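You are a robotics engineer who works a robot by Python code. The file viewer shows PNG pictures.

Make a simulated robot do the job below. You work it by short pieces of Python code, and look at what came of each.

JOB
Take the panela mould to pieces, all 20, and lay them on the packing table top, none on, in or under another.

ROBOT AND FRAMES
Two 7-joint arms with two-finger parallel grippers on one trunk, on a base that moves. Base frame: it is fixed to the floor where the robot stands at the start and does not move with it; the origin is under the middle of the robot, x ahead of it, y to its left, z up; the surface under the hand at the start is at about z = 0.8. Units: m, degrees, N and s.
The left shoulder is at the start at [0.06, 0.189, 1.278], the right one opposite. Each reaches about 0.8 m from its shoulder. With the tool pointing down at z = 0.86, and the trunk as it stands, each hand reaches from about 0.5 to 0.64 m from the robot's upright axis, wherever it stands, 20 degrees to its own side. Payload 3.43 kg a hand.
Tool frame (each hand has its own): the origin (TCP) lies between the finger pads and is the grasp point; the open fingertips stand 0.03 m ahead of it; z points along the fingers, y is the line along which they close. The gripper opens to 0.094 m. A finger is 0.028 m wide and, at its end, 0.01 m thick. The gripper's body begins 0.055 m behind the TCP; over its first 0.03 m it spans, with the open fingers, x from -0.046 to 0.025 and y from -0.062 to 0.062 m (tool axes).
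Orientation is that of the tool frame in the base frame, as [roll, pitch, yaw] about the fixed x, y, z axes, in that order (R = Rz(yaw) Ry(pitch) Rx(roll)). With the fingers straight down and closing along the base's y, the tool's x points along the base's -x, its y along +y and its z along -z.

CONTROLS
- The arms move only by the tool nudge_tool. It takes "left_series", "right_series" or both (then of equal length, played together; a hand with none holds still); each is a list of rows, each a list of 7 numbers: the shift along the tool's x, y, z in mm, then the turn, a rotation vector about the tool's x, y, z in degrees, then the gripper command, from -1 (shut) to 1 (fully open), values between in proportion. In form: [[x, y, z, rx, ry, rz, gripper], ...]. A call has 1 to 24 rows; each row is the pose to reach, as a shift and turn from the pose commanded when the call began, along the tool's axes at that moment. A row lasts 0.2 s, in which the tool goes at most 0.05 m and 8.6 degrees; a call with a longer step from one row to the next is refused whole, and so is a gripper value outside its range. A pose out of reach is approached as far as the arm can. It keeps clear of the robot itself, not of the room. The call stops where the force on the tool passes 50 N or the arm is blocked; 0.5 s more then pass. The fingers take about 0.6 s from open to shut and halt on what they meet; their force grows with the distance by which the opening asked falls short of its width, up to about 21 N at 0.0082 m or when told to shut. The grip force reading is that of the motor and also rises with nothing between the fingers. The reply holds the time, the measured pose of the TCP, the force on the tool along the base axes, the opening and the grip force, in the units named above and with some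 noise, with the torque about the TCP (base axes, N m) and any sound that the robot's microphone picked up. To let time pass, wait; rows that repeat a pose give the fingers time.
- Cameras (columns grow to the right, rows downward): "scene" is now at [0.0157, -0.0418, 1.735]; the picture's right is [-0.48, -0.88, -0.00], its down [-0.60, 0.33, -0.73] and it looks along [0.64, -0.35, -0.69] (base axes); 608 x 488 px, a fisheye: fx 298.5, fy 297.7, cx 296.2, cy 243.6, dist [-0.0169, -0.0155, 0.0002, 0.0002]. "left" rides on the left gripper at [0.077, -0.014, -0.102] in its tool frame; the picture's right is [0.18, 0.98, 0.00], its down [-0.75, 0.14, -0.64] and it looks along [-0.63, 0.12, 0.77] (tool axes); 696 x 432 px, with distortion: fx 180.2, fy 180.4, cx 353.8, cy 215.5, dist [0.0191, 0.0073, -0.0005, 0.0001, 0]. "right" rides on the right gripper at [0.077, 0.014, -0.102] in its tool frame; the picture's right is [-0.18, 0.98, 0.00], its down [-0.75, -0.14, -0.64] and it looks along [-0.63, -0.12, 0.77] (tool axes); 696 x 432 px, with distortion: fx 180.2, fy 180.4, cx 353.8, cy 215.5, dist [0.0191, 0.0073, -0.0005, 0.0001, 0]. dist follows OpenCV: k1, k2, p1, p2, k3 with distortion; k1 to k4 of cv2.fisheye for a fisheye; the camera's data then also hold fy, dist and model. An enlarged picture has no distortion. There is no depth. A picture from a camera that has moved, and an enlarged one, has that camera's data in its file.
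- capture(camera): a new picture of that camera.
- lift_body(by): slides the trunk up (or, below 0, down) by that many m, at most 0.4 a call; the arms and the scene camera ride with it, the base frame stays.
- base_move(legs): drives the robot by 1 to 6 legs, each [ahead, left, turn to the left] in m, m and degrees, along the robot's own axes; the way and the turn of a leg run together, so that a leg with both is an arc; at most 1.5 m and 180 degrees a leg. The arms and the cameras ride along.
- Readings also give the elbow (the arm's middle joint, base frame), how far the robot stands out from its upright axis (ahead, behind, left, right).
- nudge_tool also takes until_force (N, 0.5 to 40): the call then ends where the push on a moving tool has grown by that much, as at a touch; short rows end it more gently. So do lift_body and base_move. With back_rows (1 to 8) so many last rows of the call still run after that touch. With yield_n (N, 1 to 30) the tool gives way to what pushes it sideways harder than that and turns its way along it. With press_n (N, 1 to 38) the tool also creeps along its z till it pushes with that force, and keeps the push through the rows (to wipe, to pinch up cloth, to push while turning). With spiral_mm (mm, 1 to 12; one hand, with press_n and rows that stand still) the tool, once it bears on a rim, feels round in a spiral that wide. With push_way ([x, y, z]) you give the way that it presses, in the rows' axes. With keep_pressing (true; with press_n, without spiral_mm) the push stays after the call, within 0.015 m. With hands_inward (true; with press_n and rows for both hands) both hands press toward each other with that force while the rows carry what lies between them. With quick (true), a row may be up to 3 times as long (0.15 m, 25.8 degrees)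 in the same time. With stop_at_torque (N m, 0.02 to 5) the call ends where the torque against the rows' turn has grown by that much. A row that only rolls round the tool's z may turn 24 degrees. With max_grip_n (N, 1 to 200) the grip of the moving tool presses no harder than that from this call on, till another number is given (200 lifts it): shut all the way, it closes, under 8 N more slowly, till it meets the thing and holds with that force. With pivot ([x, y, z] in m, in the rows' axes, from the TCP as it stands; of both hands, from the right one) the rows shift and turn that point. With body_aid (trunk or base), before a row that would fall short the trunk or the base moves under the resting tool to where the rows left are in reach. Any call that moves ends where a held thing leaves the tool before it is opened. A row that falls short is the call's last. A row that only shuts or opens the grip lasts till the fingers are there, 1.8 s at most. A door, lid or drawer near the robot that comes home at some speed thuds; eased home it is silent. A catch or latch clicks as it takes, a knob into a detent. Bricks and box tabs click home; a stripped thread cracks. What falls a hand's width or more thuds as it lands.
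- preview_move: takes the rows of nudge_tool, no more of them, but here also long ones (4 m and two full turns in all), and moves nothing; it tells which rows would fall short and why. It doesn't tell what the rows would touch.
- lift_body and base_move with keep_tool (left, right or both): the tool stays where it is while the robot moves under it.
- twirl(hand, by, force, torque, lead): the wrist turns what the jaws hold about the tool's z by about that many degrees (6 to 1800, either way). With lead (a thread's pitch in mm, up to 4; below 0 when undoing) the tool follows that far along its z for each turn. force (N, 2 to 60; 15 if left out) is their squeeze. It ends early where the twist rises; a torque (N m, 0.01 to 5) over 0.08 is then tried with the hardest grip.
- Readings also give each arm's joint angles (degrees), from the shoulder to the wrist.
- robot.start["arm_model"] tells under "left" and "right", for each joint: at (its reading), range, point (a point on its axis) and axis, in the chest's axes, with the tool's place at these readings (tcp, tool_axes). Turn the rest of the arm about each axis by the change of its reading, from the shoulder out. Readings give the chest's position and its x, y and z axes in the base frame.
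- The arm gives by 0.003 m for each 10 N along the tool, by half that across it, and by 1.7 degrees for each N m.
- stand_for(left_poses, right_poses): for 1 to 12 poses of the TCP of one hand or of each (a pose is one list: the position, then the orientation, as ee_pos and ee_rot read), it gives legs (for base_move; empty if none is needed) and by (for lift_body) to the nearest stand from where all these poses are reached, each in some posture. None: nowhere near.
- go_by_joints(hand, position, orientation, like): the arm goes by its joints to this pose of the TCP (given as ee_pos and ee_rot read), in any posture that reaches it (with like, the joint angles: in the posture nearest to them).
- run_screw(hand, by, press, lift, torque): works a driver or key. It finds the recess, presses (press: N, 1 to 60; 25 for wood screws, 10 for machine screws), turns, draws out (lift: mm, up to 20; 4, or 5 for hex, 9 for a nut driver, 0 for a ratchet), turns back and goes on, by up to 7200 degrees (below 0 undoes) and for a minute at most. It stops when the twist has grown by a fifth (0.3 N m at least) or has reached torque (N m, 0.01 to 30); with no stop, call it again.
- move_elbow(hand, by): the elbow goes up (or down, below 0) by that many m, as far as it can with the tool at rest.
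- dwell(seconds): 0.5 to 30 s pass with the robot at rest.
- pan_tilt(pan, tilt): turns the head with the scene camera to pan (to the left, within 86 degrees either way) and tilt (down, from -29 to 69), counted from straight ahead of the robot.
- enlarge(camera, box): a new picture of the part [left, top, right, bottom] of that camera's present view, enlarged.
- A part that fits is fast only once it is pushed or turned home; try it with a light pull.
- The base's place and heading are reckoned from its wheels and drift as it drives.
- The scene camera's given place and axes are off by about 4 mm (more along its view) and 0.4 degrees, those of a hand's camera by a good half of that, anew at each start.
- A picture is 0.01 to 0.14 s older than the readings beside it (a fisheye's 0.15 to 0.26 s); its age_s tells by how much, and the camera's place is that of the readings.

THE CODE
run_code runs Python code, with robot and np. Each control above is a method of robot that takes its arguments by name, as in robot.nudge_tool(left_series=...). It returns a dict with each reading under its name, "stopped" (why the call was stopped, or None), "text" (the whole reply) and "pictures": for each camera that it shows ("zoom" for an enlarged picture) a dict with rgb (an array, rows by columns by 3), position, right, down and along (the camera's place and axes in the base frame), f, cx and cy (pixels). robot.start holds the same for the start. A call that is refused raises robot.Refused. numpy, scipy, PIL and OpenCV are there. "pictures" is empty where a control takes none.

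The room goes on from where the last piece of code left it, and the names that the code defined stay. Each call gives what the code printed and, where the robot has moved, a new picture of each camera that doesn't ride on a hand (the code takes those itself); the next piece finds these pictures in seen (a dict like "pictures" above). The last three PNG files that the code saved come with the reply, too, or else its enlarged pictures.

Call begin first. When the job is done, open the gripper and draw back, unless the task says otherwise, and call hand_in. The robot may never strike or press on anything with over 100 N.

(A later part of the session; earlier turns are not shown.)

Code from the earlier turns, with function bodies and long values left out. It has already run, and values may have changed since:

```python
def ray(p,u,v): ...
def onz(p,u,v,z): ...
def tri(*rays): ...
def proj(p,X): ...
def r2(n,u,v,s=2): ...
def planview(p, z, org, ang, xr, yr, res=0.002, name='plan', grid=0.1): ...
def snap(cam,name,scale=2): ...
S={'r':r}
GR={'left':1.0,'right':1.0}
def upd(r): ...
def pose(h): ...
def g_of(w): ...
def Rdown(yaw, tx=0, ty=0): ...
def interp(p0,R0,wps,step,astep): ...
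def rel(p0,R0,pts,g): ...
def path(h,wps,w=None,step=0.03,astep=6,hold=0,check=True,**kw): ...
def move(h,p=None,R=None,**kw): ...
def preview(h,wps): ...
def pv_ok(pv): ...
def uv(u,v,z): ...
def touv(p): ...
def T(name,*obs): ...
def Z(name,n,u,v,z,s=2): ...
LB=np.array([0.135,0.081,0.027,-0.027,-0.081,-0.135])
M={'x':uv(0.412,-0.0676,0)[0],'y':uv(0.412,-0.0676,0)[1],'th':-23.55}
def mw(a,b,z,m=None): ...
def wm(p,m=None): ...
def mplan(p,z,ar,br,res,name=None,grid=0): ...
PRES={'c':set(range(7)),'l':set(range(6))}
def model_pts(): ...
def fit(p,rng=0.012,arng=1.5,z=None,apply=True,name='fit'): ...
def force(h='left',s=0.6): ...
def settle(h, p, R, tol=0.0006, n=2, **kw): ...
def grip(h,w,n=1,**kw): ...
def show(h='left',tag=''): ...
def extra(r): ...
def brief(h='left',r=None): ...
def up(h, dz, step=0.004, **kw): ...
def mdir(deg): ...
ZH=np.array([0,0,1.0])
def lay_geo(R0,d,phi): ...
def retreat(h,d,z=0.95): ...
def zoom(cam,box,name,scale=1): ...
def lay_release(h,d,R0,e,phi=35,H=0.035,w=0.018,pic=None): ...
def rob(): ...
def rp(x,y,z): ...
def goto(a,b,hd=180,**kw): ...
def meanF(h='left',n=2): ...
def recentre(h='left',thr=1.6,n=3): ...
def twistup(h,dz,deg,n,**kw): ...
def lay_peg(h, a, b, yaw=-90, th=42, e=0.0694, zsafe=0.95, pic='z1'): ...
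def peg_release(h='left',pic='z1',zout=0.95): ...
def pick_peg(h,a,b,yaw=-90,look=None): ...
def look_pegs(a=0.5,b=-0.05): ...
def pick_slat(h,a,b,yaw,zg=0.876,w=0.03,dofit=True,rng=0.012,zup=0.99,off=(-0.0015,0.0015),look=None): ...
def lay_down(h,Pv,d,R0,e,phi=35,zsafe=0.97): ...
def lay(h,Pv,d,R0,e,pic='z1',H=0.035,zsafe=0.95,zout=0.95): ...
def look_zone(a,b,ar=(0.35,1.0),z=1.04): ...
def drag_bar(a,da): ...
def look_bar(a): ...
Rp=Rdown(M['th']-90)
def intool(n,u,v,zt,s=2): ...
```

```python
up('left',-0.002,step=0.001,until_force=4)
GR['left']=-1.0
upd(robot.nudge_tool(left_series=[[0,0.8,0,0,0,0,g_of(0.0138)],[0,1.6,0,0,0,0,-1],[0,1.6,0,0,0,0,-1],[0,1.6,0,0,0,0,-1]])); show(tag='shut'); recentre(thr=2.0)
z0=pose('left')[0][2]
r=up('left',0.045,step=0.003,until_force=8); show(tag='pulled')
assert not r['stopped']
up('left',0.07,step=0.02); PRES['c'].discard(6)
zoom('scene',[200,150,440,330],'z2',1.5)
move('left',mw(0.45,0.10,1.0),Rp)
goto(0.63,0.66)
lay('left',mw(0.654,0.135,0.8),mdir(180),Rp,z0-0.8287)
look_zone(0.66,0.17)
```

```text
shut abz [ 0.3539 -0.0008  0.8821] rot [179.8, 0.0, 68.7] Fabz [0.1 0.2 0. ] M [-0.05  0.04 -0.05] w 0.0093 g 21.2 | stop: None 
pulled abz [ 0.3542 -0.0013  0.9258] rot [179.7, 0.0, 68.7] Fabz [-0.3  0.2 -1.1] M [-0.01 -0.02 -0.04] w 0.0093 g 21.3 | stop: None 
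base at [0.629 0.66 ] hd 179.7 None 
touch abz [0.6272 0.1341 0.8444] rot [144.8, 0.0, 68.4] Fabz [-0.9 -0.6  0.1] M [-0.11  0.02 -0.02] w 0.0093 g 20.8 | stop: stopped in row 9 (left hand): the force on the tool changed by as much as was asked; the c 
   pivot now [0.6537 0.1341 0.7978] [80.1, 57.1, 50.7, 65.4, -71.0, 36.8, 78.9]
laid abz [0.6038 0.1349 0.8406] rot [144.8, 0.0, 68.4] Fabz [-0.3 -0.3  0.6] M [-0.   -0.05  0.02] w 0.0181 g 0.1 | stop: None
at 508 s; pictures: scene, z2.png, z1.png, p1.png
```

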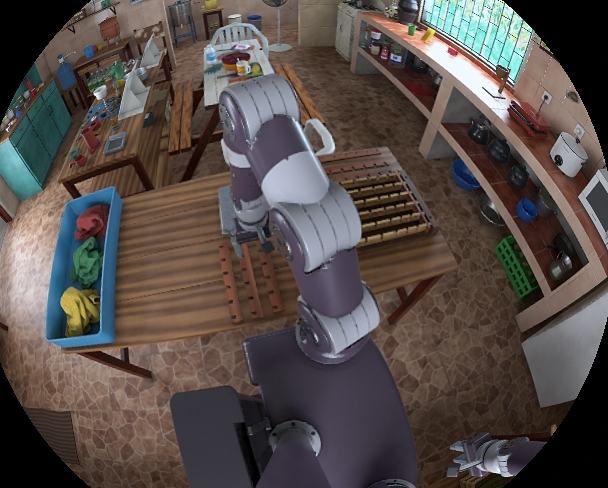

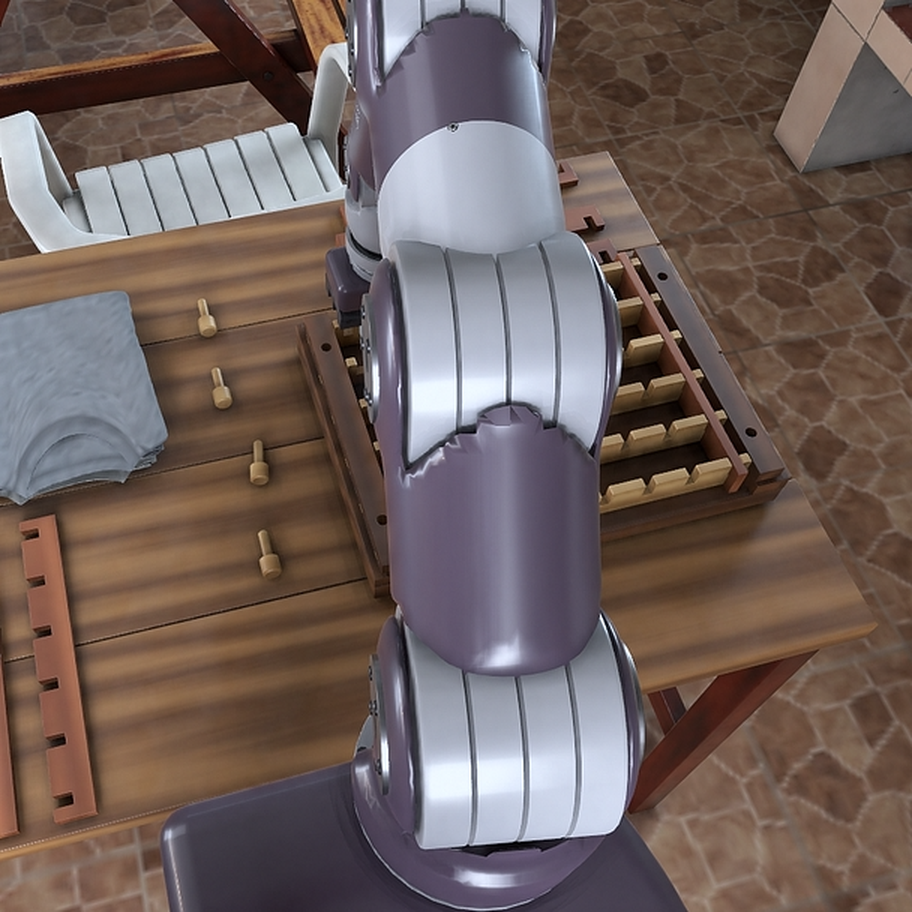

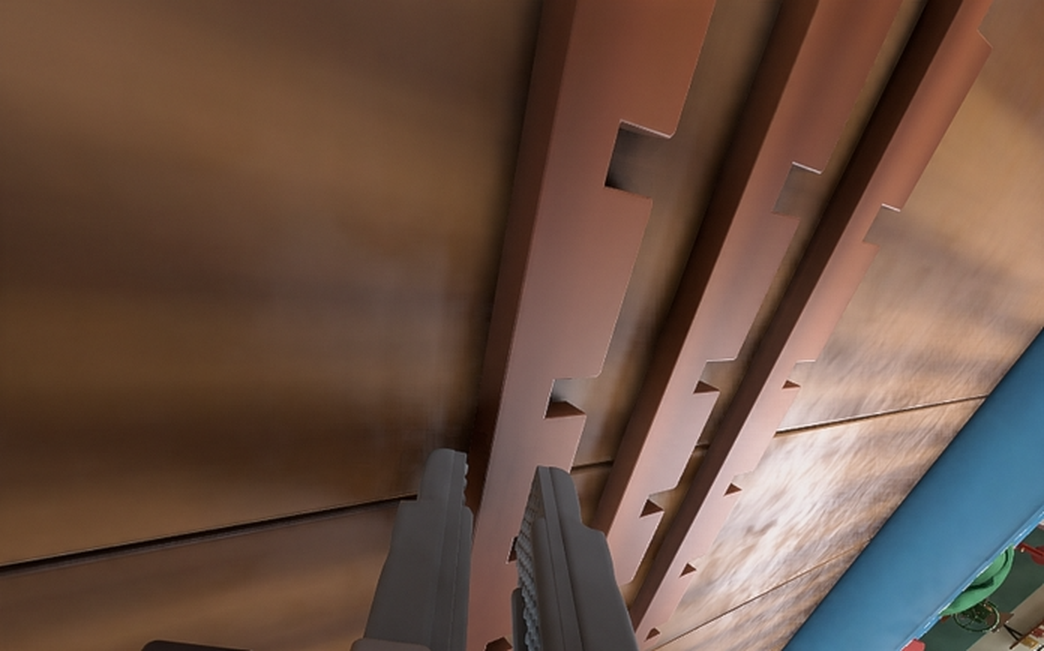

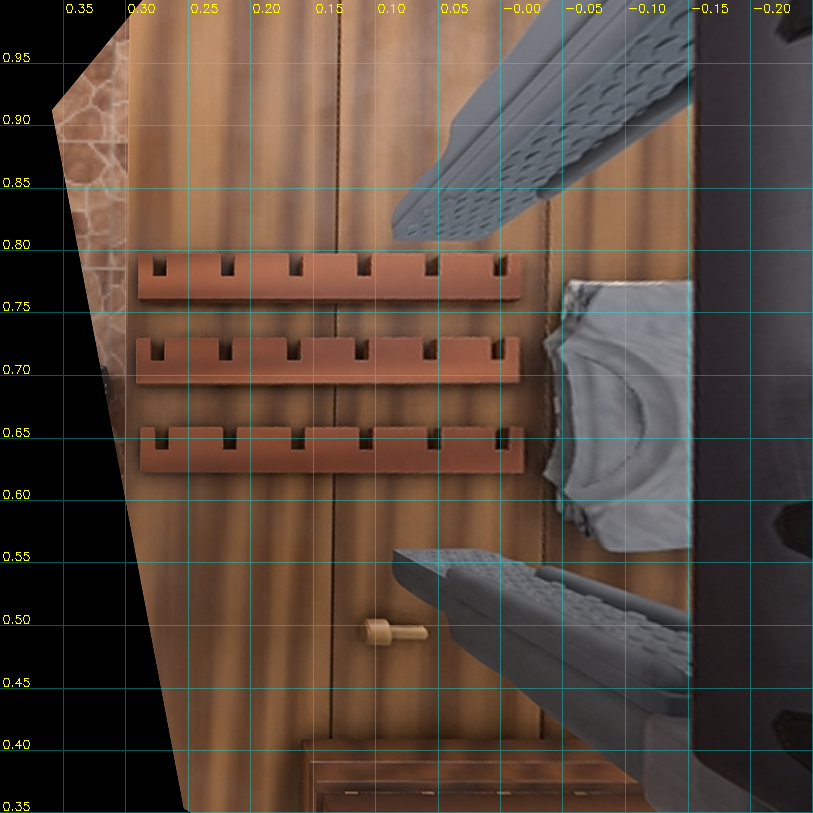

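```python
move('left',mw(0.55,0.10,1.0),Rp,w=0.03)
goto(0.20,0.62)
move('left',mw(0.06,0.03,0.97),Rp,hold=1)
p=zoom('left',[150,0,560,240],'zf',0); fit(p)
Rp=Rdown(M['th']-90)
move('left',mw(0.031,0.0,0.93),Rp,w=0.0138,hold=1)
tg=mw(0.031,-0.0015,0.897)
move('left',tg,Rp,step=0.008,hold=1); settle('left',tg,Rp,tol=0.0006,n=3); show()
zoom('left',[300,120,420,230],'z1',2);
```

```text
base at [0.198 0.619] hd 179.6 None 
fit da,db mm, deg [-1.26  1.   -0.18] score 1440
 abz [ 0.0312 -0.0014  0.8974] rot [-180.0, 0.0, 68.5] Fabz [0.1 0.4 0.7] M [0.02 0.01 0.04] w 0.0143 g 0.1 | stop: None
at 516 s; pictures: scene, fit.png, z1.png
```

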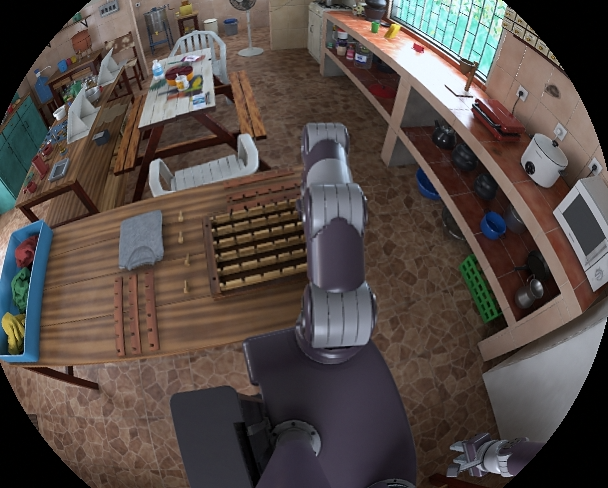

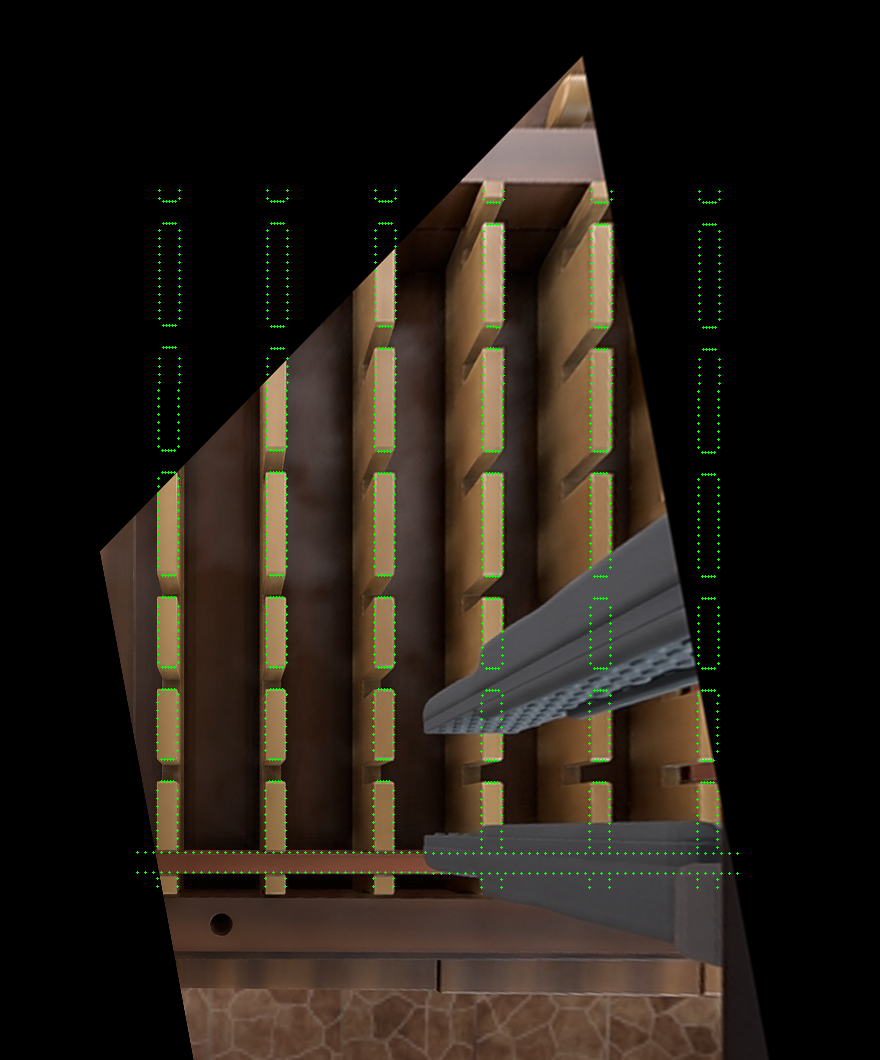

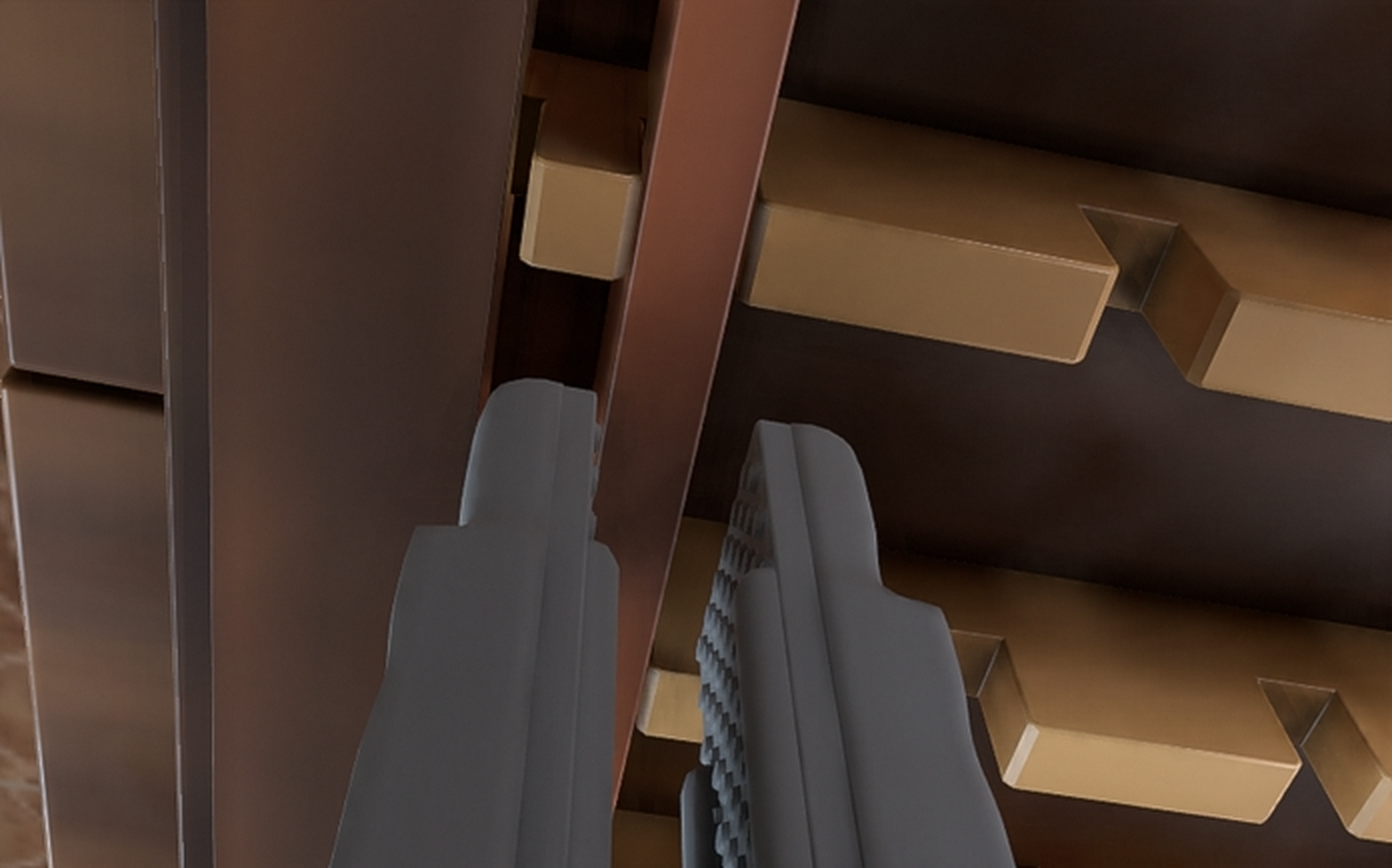

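```python
r=up('left',-0.015,step=0.0015,until_force=4); show()
zoom('left',[300,120,420,230],'z2',2);
```

```text
abz [ 0.029  -0.0026  0.8838] rot [-180.0, 0.0, 68.5] Fabz [ 0.4  0.4 -0.4] M [0.   0.02 0.  ] w 0.0143 g 0.0 | stop: None
at 518 s; pictures: scene, z2.png
```

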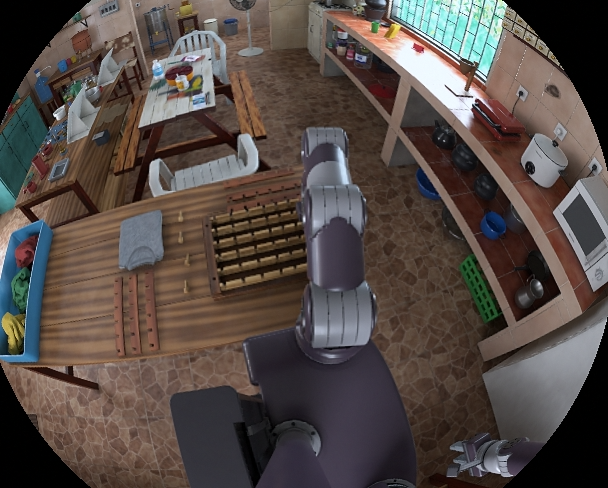

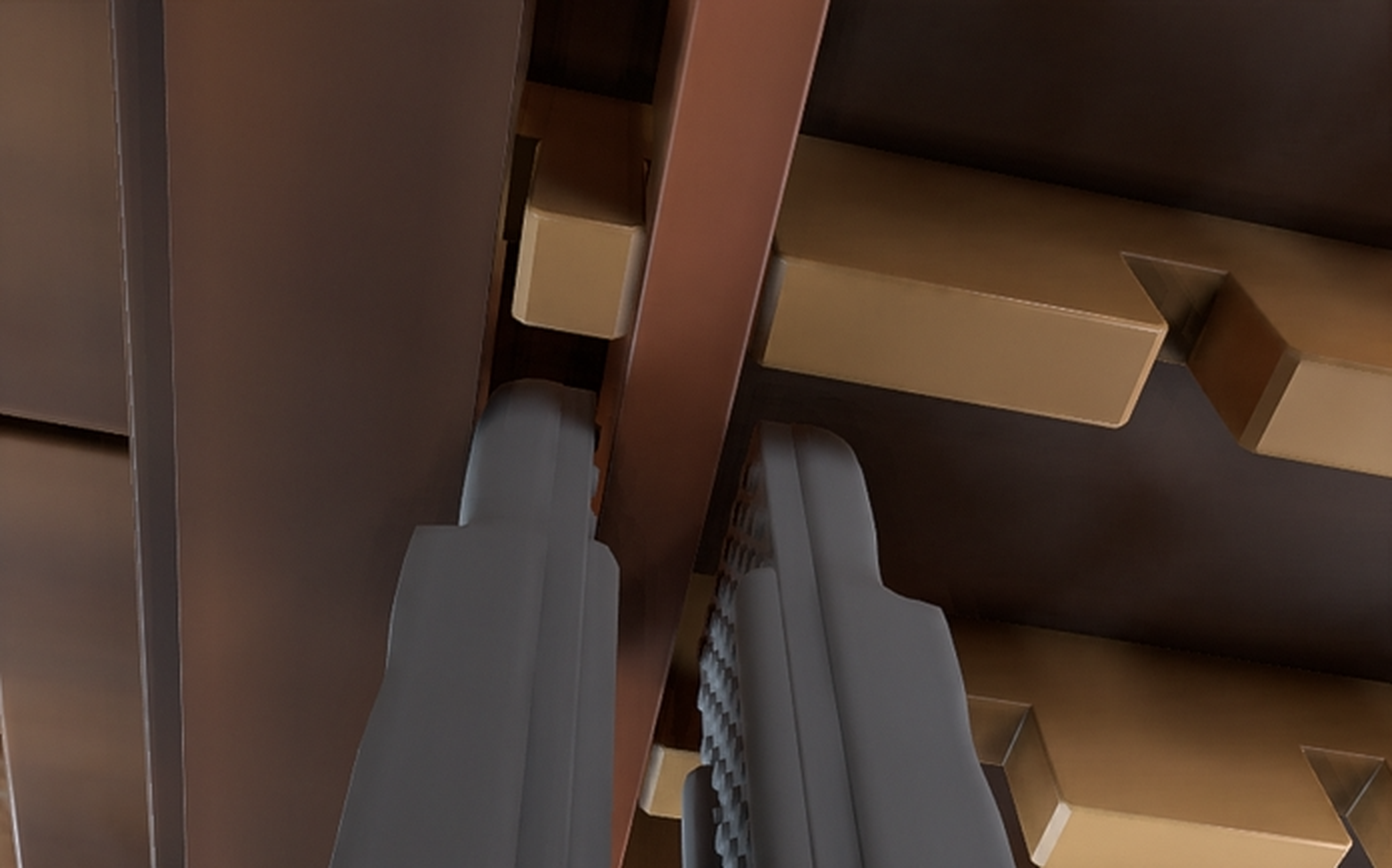

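```python
up('left',-0.002,step=0.001,until_force=4)
grip('left',0.0); show(tag='shut'); recentre(thr=2.0)
z0=pose('left')[0][2]
r=up('left',0.045,step=0.003,until_force=8); show(tag='pulled')
assert not r['stopped']
up('left',0.07,step=0.02); PRES['c'].discard(0)
move('left',mw(0.15,0.08,1.0),Rp)
goto(0.57,0.66)
move('left',mw(0.58,0.135,0.99),Rp,hold=1)
p=zoom('left',[100,0,600,250],'z3',0); mplan(p,0.81,(0.3,0.9),(-0.2,0.4),0.0008,'p1',0.05);
```

```text
shut abz [ 0.0292 -0.0023  0.8804] rot [-180.0, 0.0, 68.5] Fabz [-0.1 -0.4  1. ] M [ 0.04 -0.02 -0.03] w 0.0092 g 21.1 | stop: None 
pulled abz [ 0.0297 -0.0022  0.9267] rot [-180.0, -0.1, 68.5] Fabz [-1.3 -0.2 -0.3] M [0.03 0.01 0.02] w 0.0092 g 21.0 | stop: None 
base at [0.565 0.66 ] hd 179.6 None
at 531 s; pictures: scene, p1.png
```

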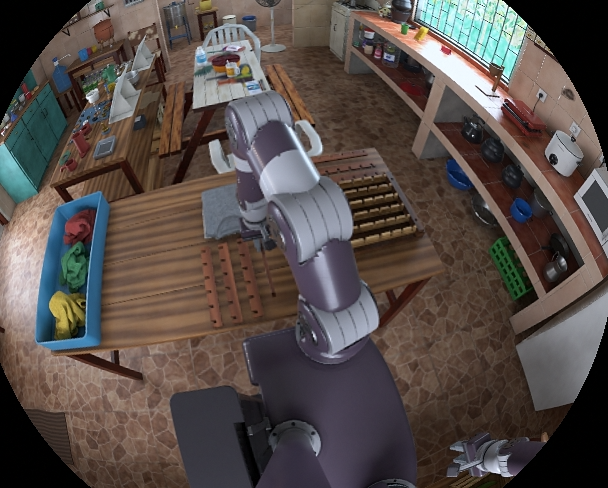

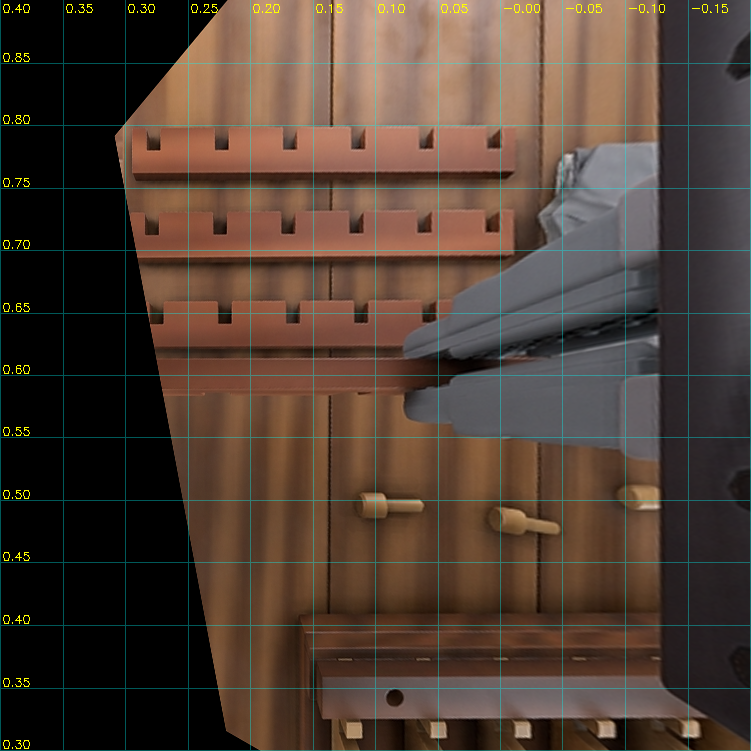

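```python
lay('left',mw(0.590,0.139,0.8),mdir(180),Rp,z0-0.8287)
look_zone(0.57,0.17,ar=(0.25,0.9))
```

```text
touch abz [0.5633 0.139  0.8444] rot [144.9, 0.1, 68.3] Fabz [-0.2 -0.5 -0.6] M [0.02 0.05 0.02] w 0.0092 g 21.3 | stop: stopped in row 8 (left hand): the force on the tool changed by as much as was asked; the c 
   pivot now [0.5889 0.139  0.7991] [80.7, 56.5, 51.8, 65.1, -71.8, 36.5, 79.3]
laid abz [0.539  0.1386 0.8424] rot [144.9, 0.0, 68.3] Fabz [-0.3  0.3 -0.5] M [-0.04 -0.01 -0.01] w 0.0183 g 0.0 | stop: None
at 546 s; pictures: scene, z1.png, p1.png
```

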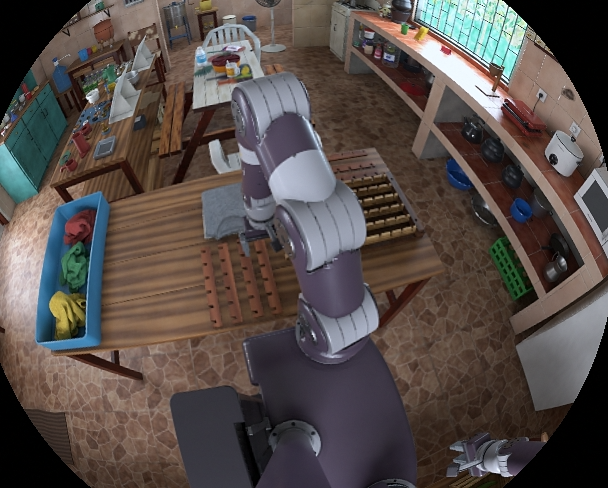

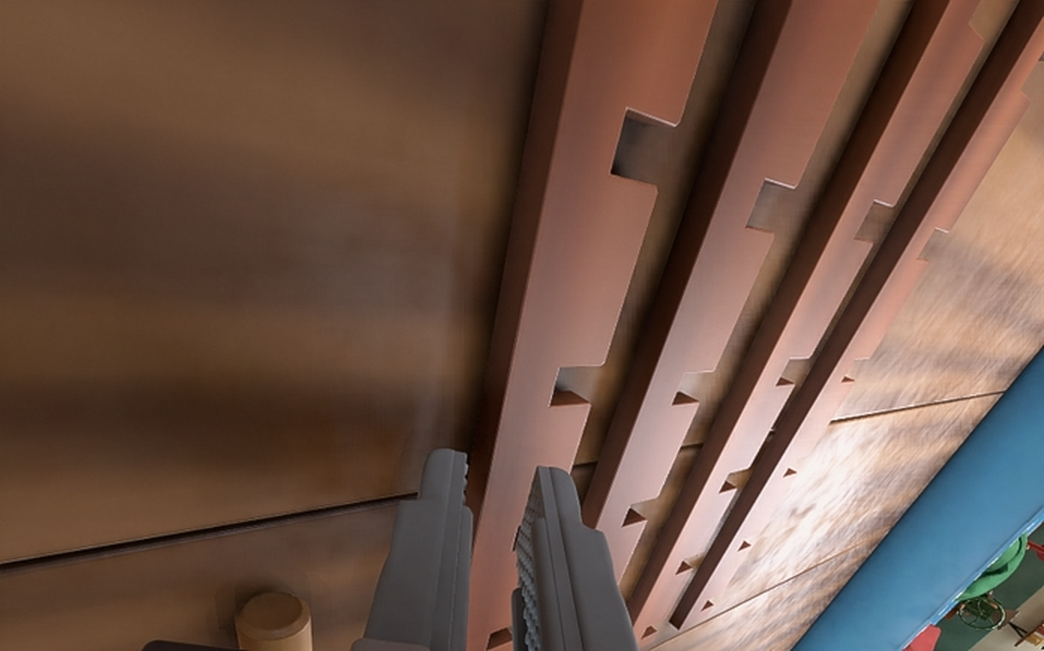

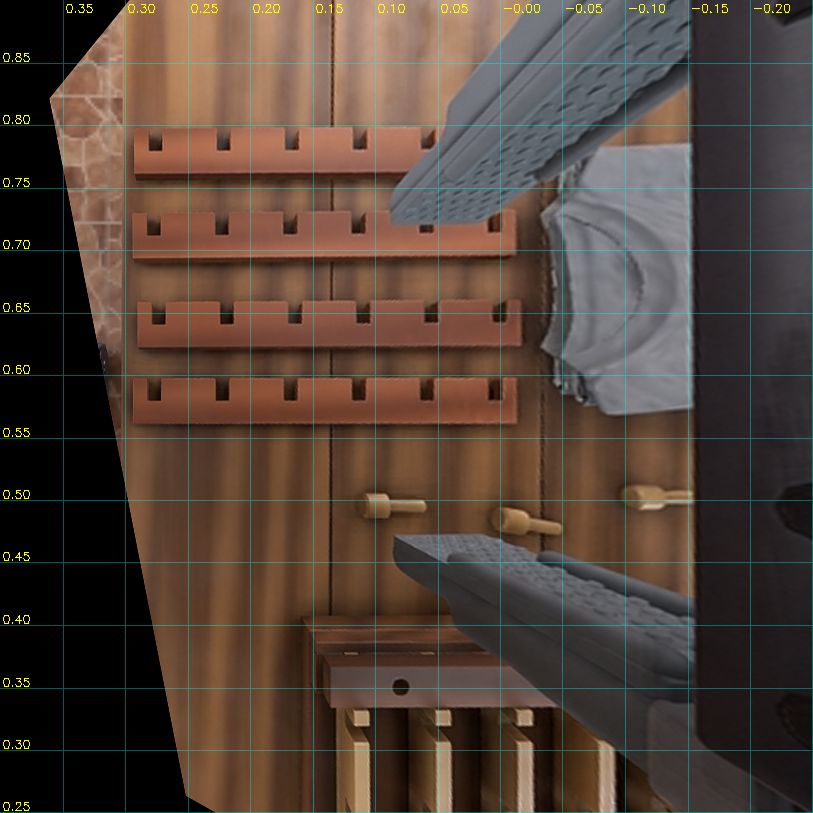

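```python
def pick_bar(a):
    Rg=Rdown(M['th']-90)
    move('left',mw(a+(0.05 if a<0.1 else -0.05),0.03,0.97),Rg,w=0.037,hold=1,astep=5)
    p=zoom('left',[150,0,560,240],'zf',0); fit(p)
    Rg=Rdown(M['th']-90)
    tg=mw(a-0.001,-0.0015,0.905)
    move('left',tg+ZH*0.02,Rg); move('left',tg,Rg,step=0.01,hold=1); settle('left',tg,Rg,tol=0.001,n=1)
    r=up('left',-0.03,step=0.002,until_force=2.5); show(tag='down')
    if pose('left')[0][2]>0.888: raise RuntimeError('high touch')
    if r['stopped']: up('left',0.0015,step=0.0015)
    grip('left',0.0); show(tag='shut'); recentre(thr=2.5)
    if not 0.023<S['r']['left_grip_width']<0.031: raise RuntimeError('width')
    r=up('left',0.04,step=0.003,until_force=8); show(tag='lifted')
    if r['stopped']: raise RuntimeError('stuck')
    up('left',0.05,step=0.02)
    zoom('left',[150,0,560,240],'z1',1.5)
move('left',mw(0.50,0.10,1.0),Rp,w=0.037)
goto(0.42,0.66)
pick_bar(0.3855)
```

```text
base at [0.421 0.66 ] hd 180.1 None 
fit da,db mm, deg [ 0.97 -0.41  0.39] score 1522
down abz [0.3852 0.0001 0.8745] rot [-179.9, 0.1, 69.0] Fabz [-0.   0.1  0. ] M [0.03 0.   0.02] w 0.0369 g 0.0 | stop: stopped in row 15 (left hand): the force on the tool changed by as much as was asked; the  
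shut abz [ 0.3852 -0.0016  0.8774] rot [-180.0, -0.1, 68.4] Fabz [0.5 0.5 1. ] M [-0.04  0.03  0.02] w 0.0263 g 20.7 | stop: None 
lifted abz [ 0.3851 -0.0012  0.9171] rot [-180.0, -0.1, 68.4] Fabz [ 0.3  1.1 -0.4] M [ 0.01 -0.02  0.01] w 0.0263 g 21.1 | stop: None
at 563 s; pictures: scene, fit.png, z1.png
```

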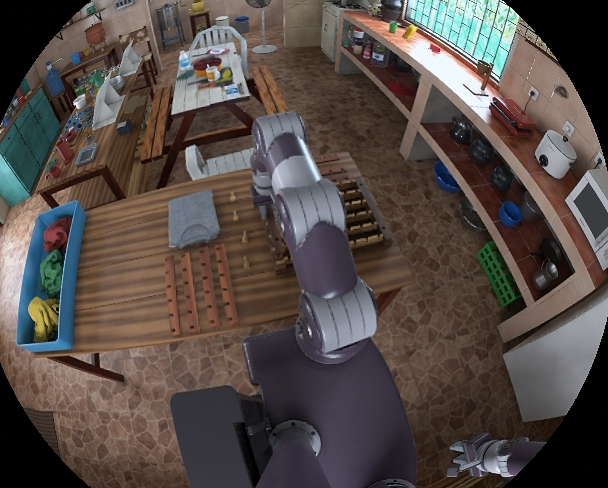

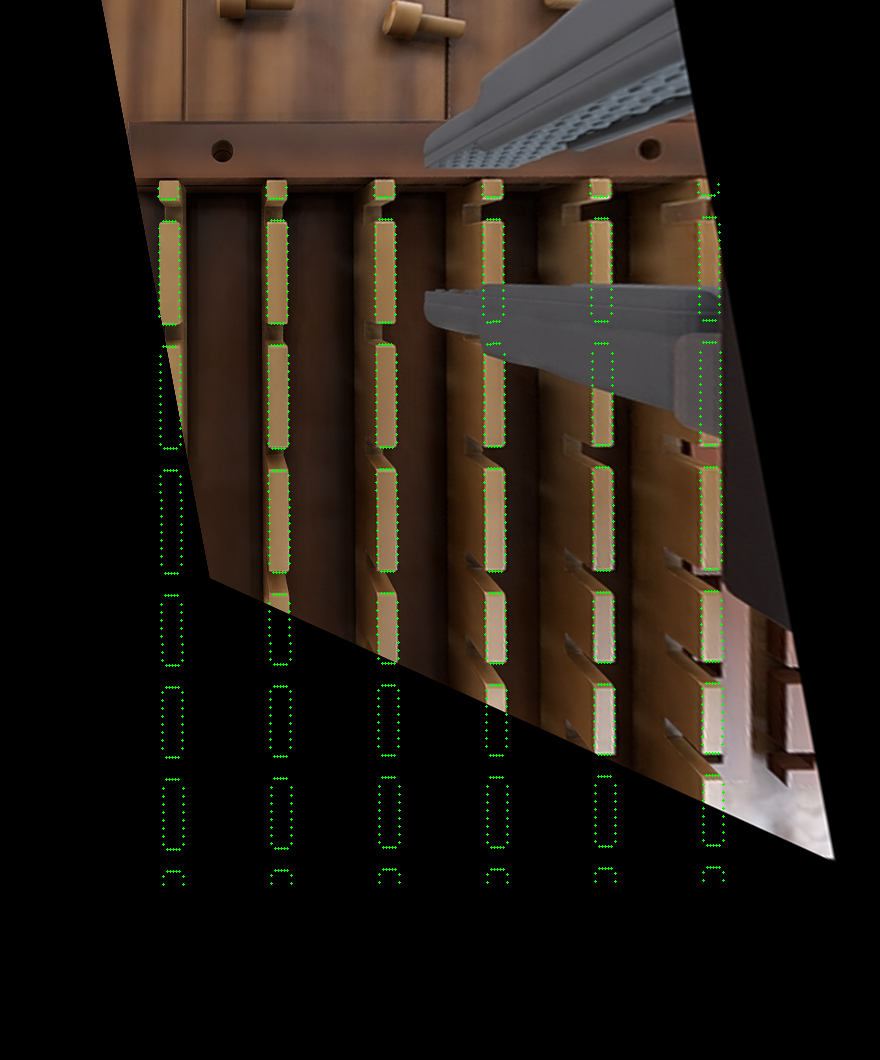

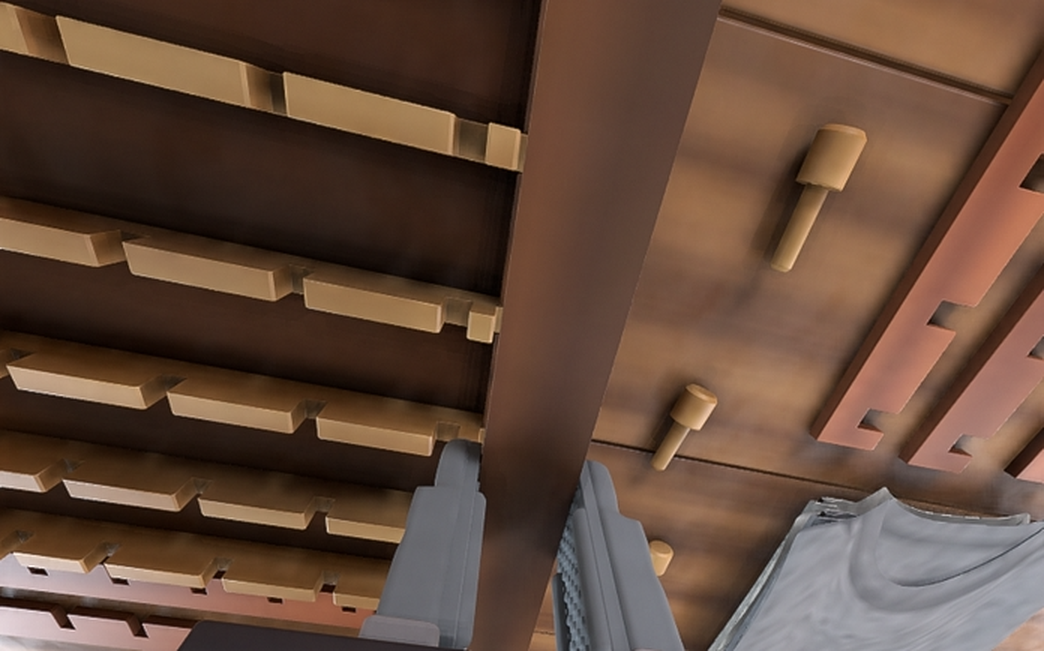

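```python
def put_bar(a,b,yaw=180):
    R=Rdown(M['th']+yaw)
    path('left',[(mw(a+0.04,0.08,0.97),Rdown(M['th']-135)),(mw(a,b,0.97),R),(mw(a,b,0.85),R)],step=0.02,astep=5,hold=1)
    settle('left',mw(a,b,0.85),R,tol=0.0015,n=1)
    r=up('left',-0.026,step=0.002,until_force=2.5); show(tag='set')
    if not r['stopped'] or pose('left')[0][2]>0.838: raise RuntimeError('no touch')
    grip('left',0.038,n=3)
    up('left',0.03,step=0.006); up('left',0.12,step=0.03)
put_bar(0.19,0.198)
move('left',mw(0.19,0.15,1.04),Rdown(M['th']-90),w=0.094,hold=1)
p=zoom('left',[100,0,600,250],'z3',0); mplan(p,0.815,(-0.1,0.55),(-0.25,0.4),0.0008,'p1',0.05);
```

```text
set abz [0.1898 0.1994 0.8313] rot [179.8, -0.4, -21.3] Fabz [ 0.4 -0.5  1. ] M [ 0.02  0.05 -0.03] w 0.0263 g 21.3 | stop: stopped in row 11 (left hand): the force on the tool changed by as much as was asked; the
at 580 s; pictures: scene, p1.png
```

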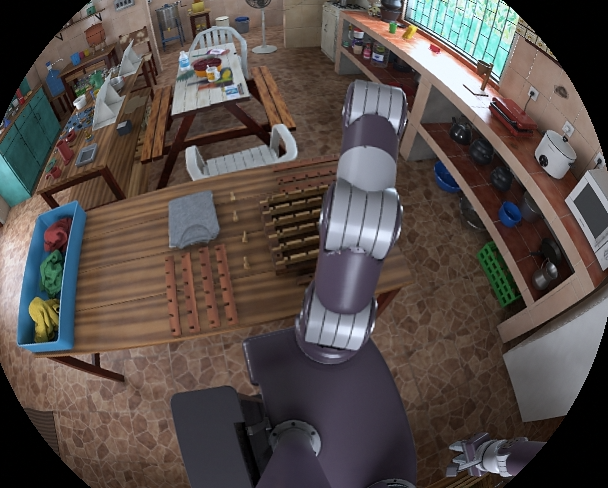

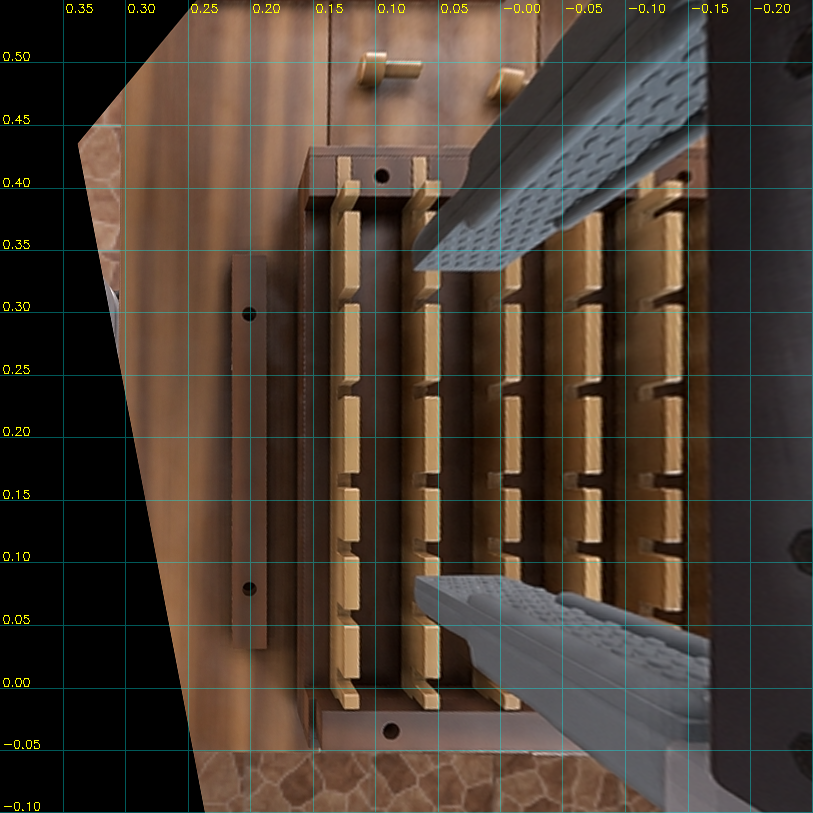

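```python
Rp=Rdown(M['th']-90)
move('left',mw(0.25,0.05,1.0),Rp,w=0.037)
goto(0.22,0.65)
pick_bar(-0.0005)
move('left',mw(0.08,0.05,0.98),Rp)
goto(0.42,0.69)
put_bar(0.19,0.255)
move('left',mw(0.19,0.18,1.04),Rdown(M['th']-90),w=0.094,hold=1)
p=zoom('left',[100,0,600,250],'z3',0); mplan(p,0.815,(-0.1,0.55),(-0.25,0.4),0.0008,'p1',0.05);
```

```text
base at [0.213 0.651] hd 179.5 None 
fit da,db mm, deg [-1.32  1.63 -0.14] score 1403
down abz [-0.0016 -0.      0.8758] rot [-179.6, 0.4, 68.7] Fabz [ 0.7 -1.   0.1] M [-0.    0.01  0.  ] w 0.0368 g 0.1 | stop: stopped in row 15 (left hand): the force on the tool changed by as much as was asked; the  
shut abz [-0.0016 -0.0012  0.8763] rot [-179.6, 0.4, 68.7] Fabz [0.2 1.1 0.9] M [0.01 0.   0.  ] w 0.0261 g 20.7 | stop: None 
lifted abz [-0.0027 -0.0018  0.9184] rot [-179.6, 0.3, 68.7] Fabz [ 0.   0.5 -1. ] M [0.01 0.01 0.  ] w 0.0261 g 21.2 | stop: None 
base at [0.421 0.69 ] hd 179.4 None 
set abz [0.1886 0.254  0.8311] rot [-180.0, 0.1, -21.5] Fabz [ 0.1 -0.4 -0.8] M [-0.01 -0.06  0.02] w 0.0261 g 21.9 | stop: stopped in row 11 (left hand): the force on the tool changed by as much as was asked; the
at 618 s; pictures: scene, fit.png, z1.png, p1.png
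```

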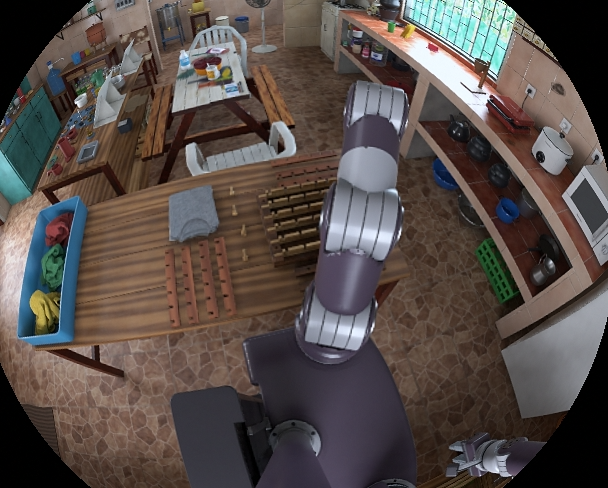

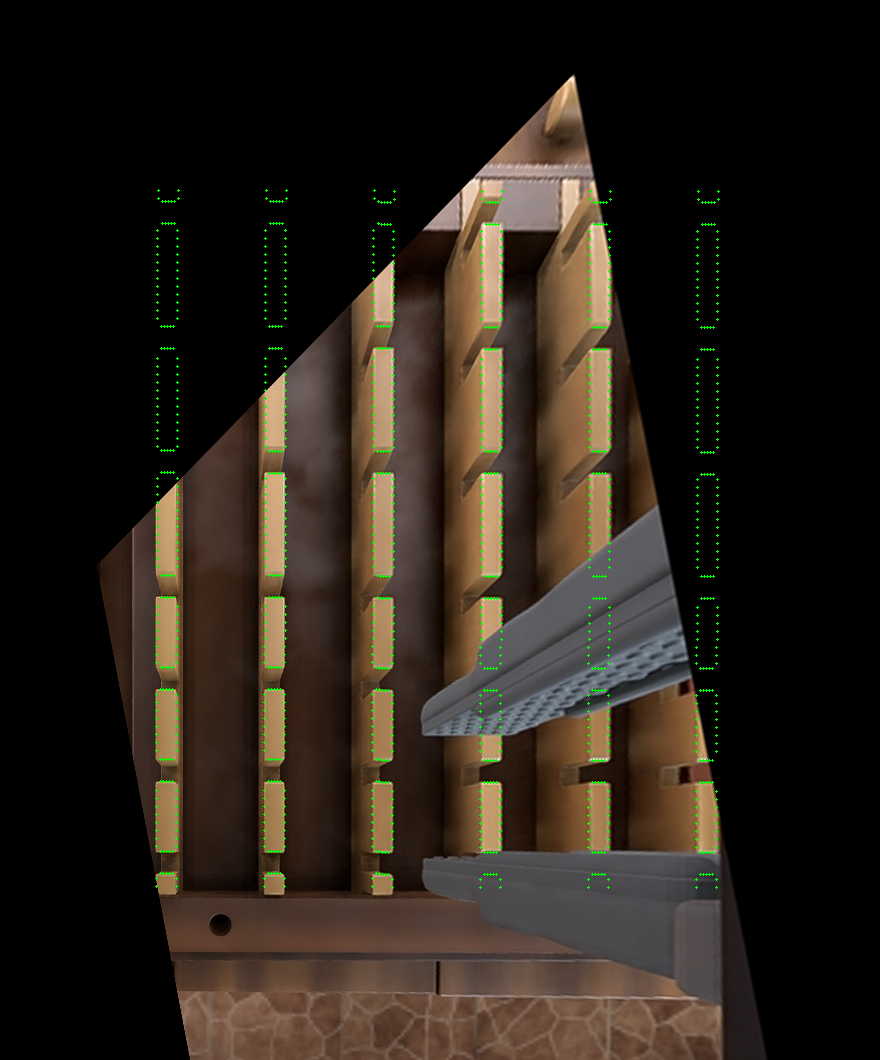

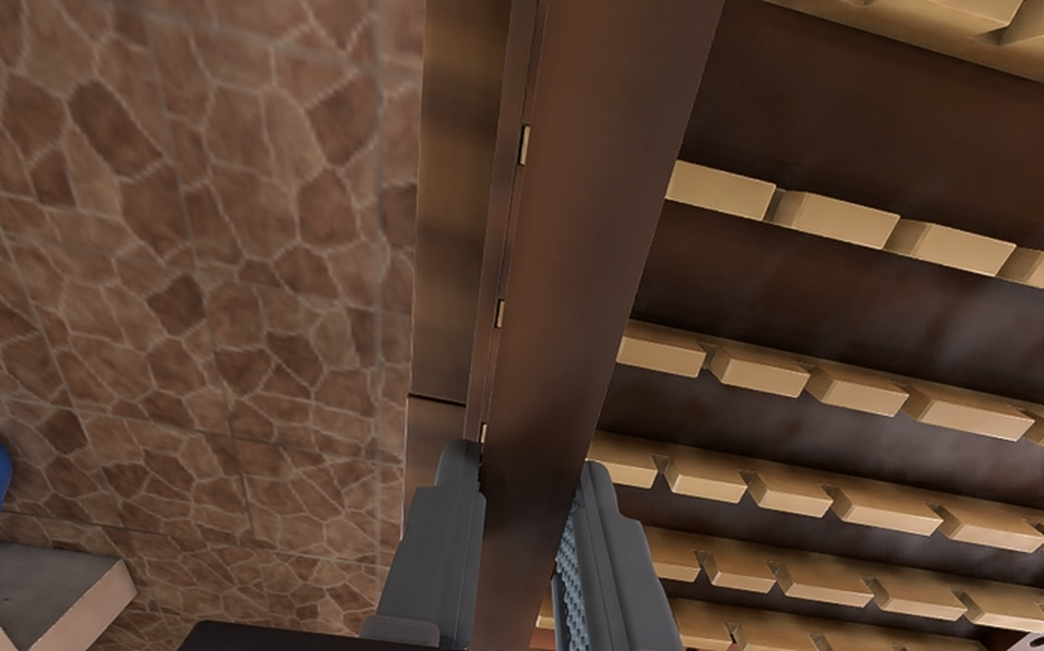

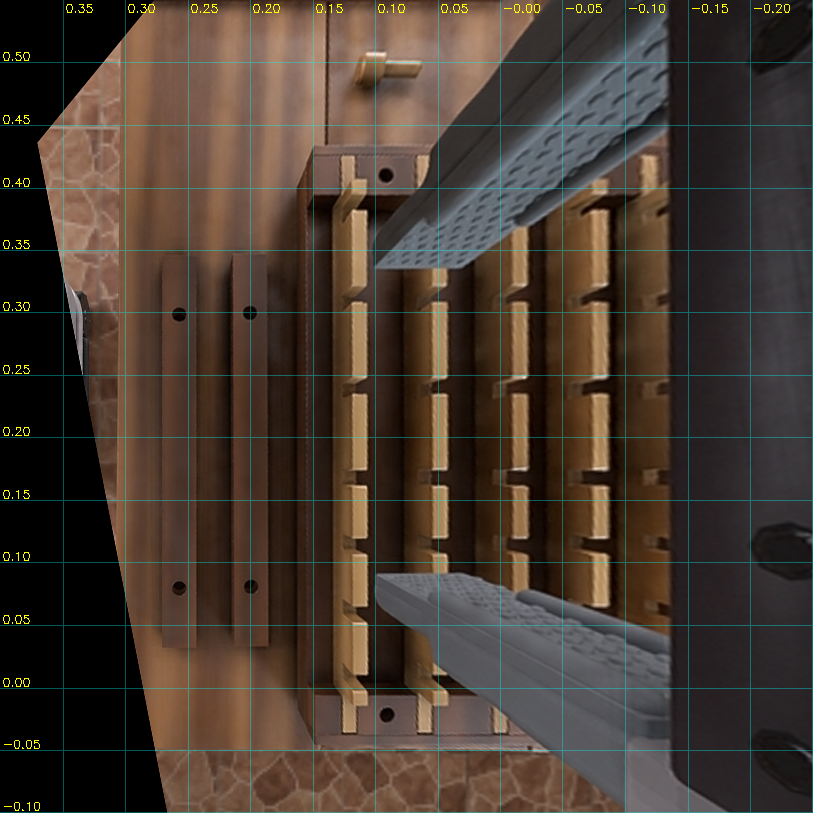

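```python
def get_long(j,bb):
    move('left',mw(wm(pose('left')[0])[0],0.05,1.0),Rdown(M['th']-135),w=0.03)
    o=wm(rob()[0]); move('left',mw(o[0]-0.06,o[1]-0.189-0.38,1.0),Rdown(M['th']+180))
    goto(0.26,bb)
    z0=pick_slat('left',0.1935,LB[j],180,zg=0.878,look=(0.15,max(LB[j],-0.11)),zup=0.98)
    PRES['l'].discard(j)
    return z0
def carry_long(ap):
    o=wm(rob()[0]); bq=min(0.04,o[1]-0.189-0.36)
    move('left',mw(0.20,bq,0.99),Rdown(M['th']+180),step=0.025)
    move('left',mw(0.20,bq,0.99),Rdown(M['th']-90),astep=5)
    goto(ap-0.05,0.64)
    move('left',mw(ap-0.05,0.06,0.99),Rdown(M['th']-90),hold=1)
    p=zoom('left',[100,0,620,250],'z3',0); mplan(p,0.805,(0.7,1.35),(-0.25,0.4),0.0008,'p1',0.05)
z0=get_long(5,0.575)
carry_long(1.205)
```

```text
base at [0.261 0.573] hd 180.1 None 
fit da,db mm, deg [ 3.64 -4.25  0.1 ] score 1094
shut abz [ 0.1926 -0.134   0.8795] rot [179.7, 0.0, -21.1] Fabz [-0.5 -0.5  0.1] M [ 0.    0.11 -0.02] w 0.0092 g 20.9 | stop: None 
pulled abz [ 0.1908 -0.1336  0.9228] rot [179.7, 0.0, -21.0] Fabz [ 0.9 -0.6 -1.2] M [-0.01 -0.    0.  ] w 0.0092 g 21.1 | stop: None 
base at [1.156 0.639] hd 180.4 None
at 649 s; pictures: scene, fit.png, p1.png
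```

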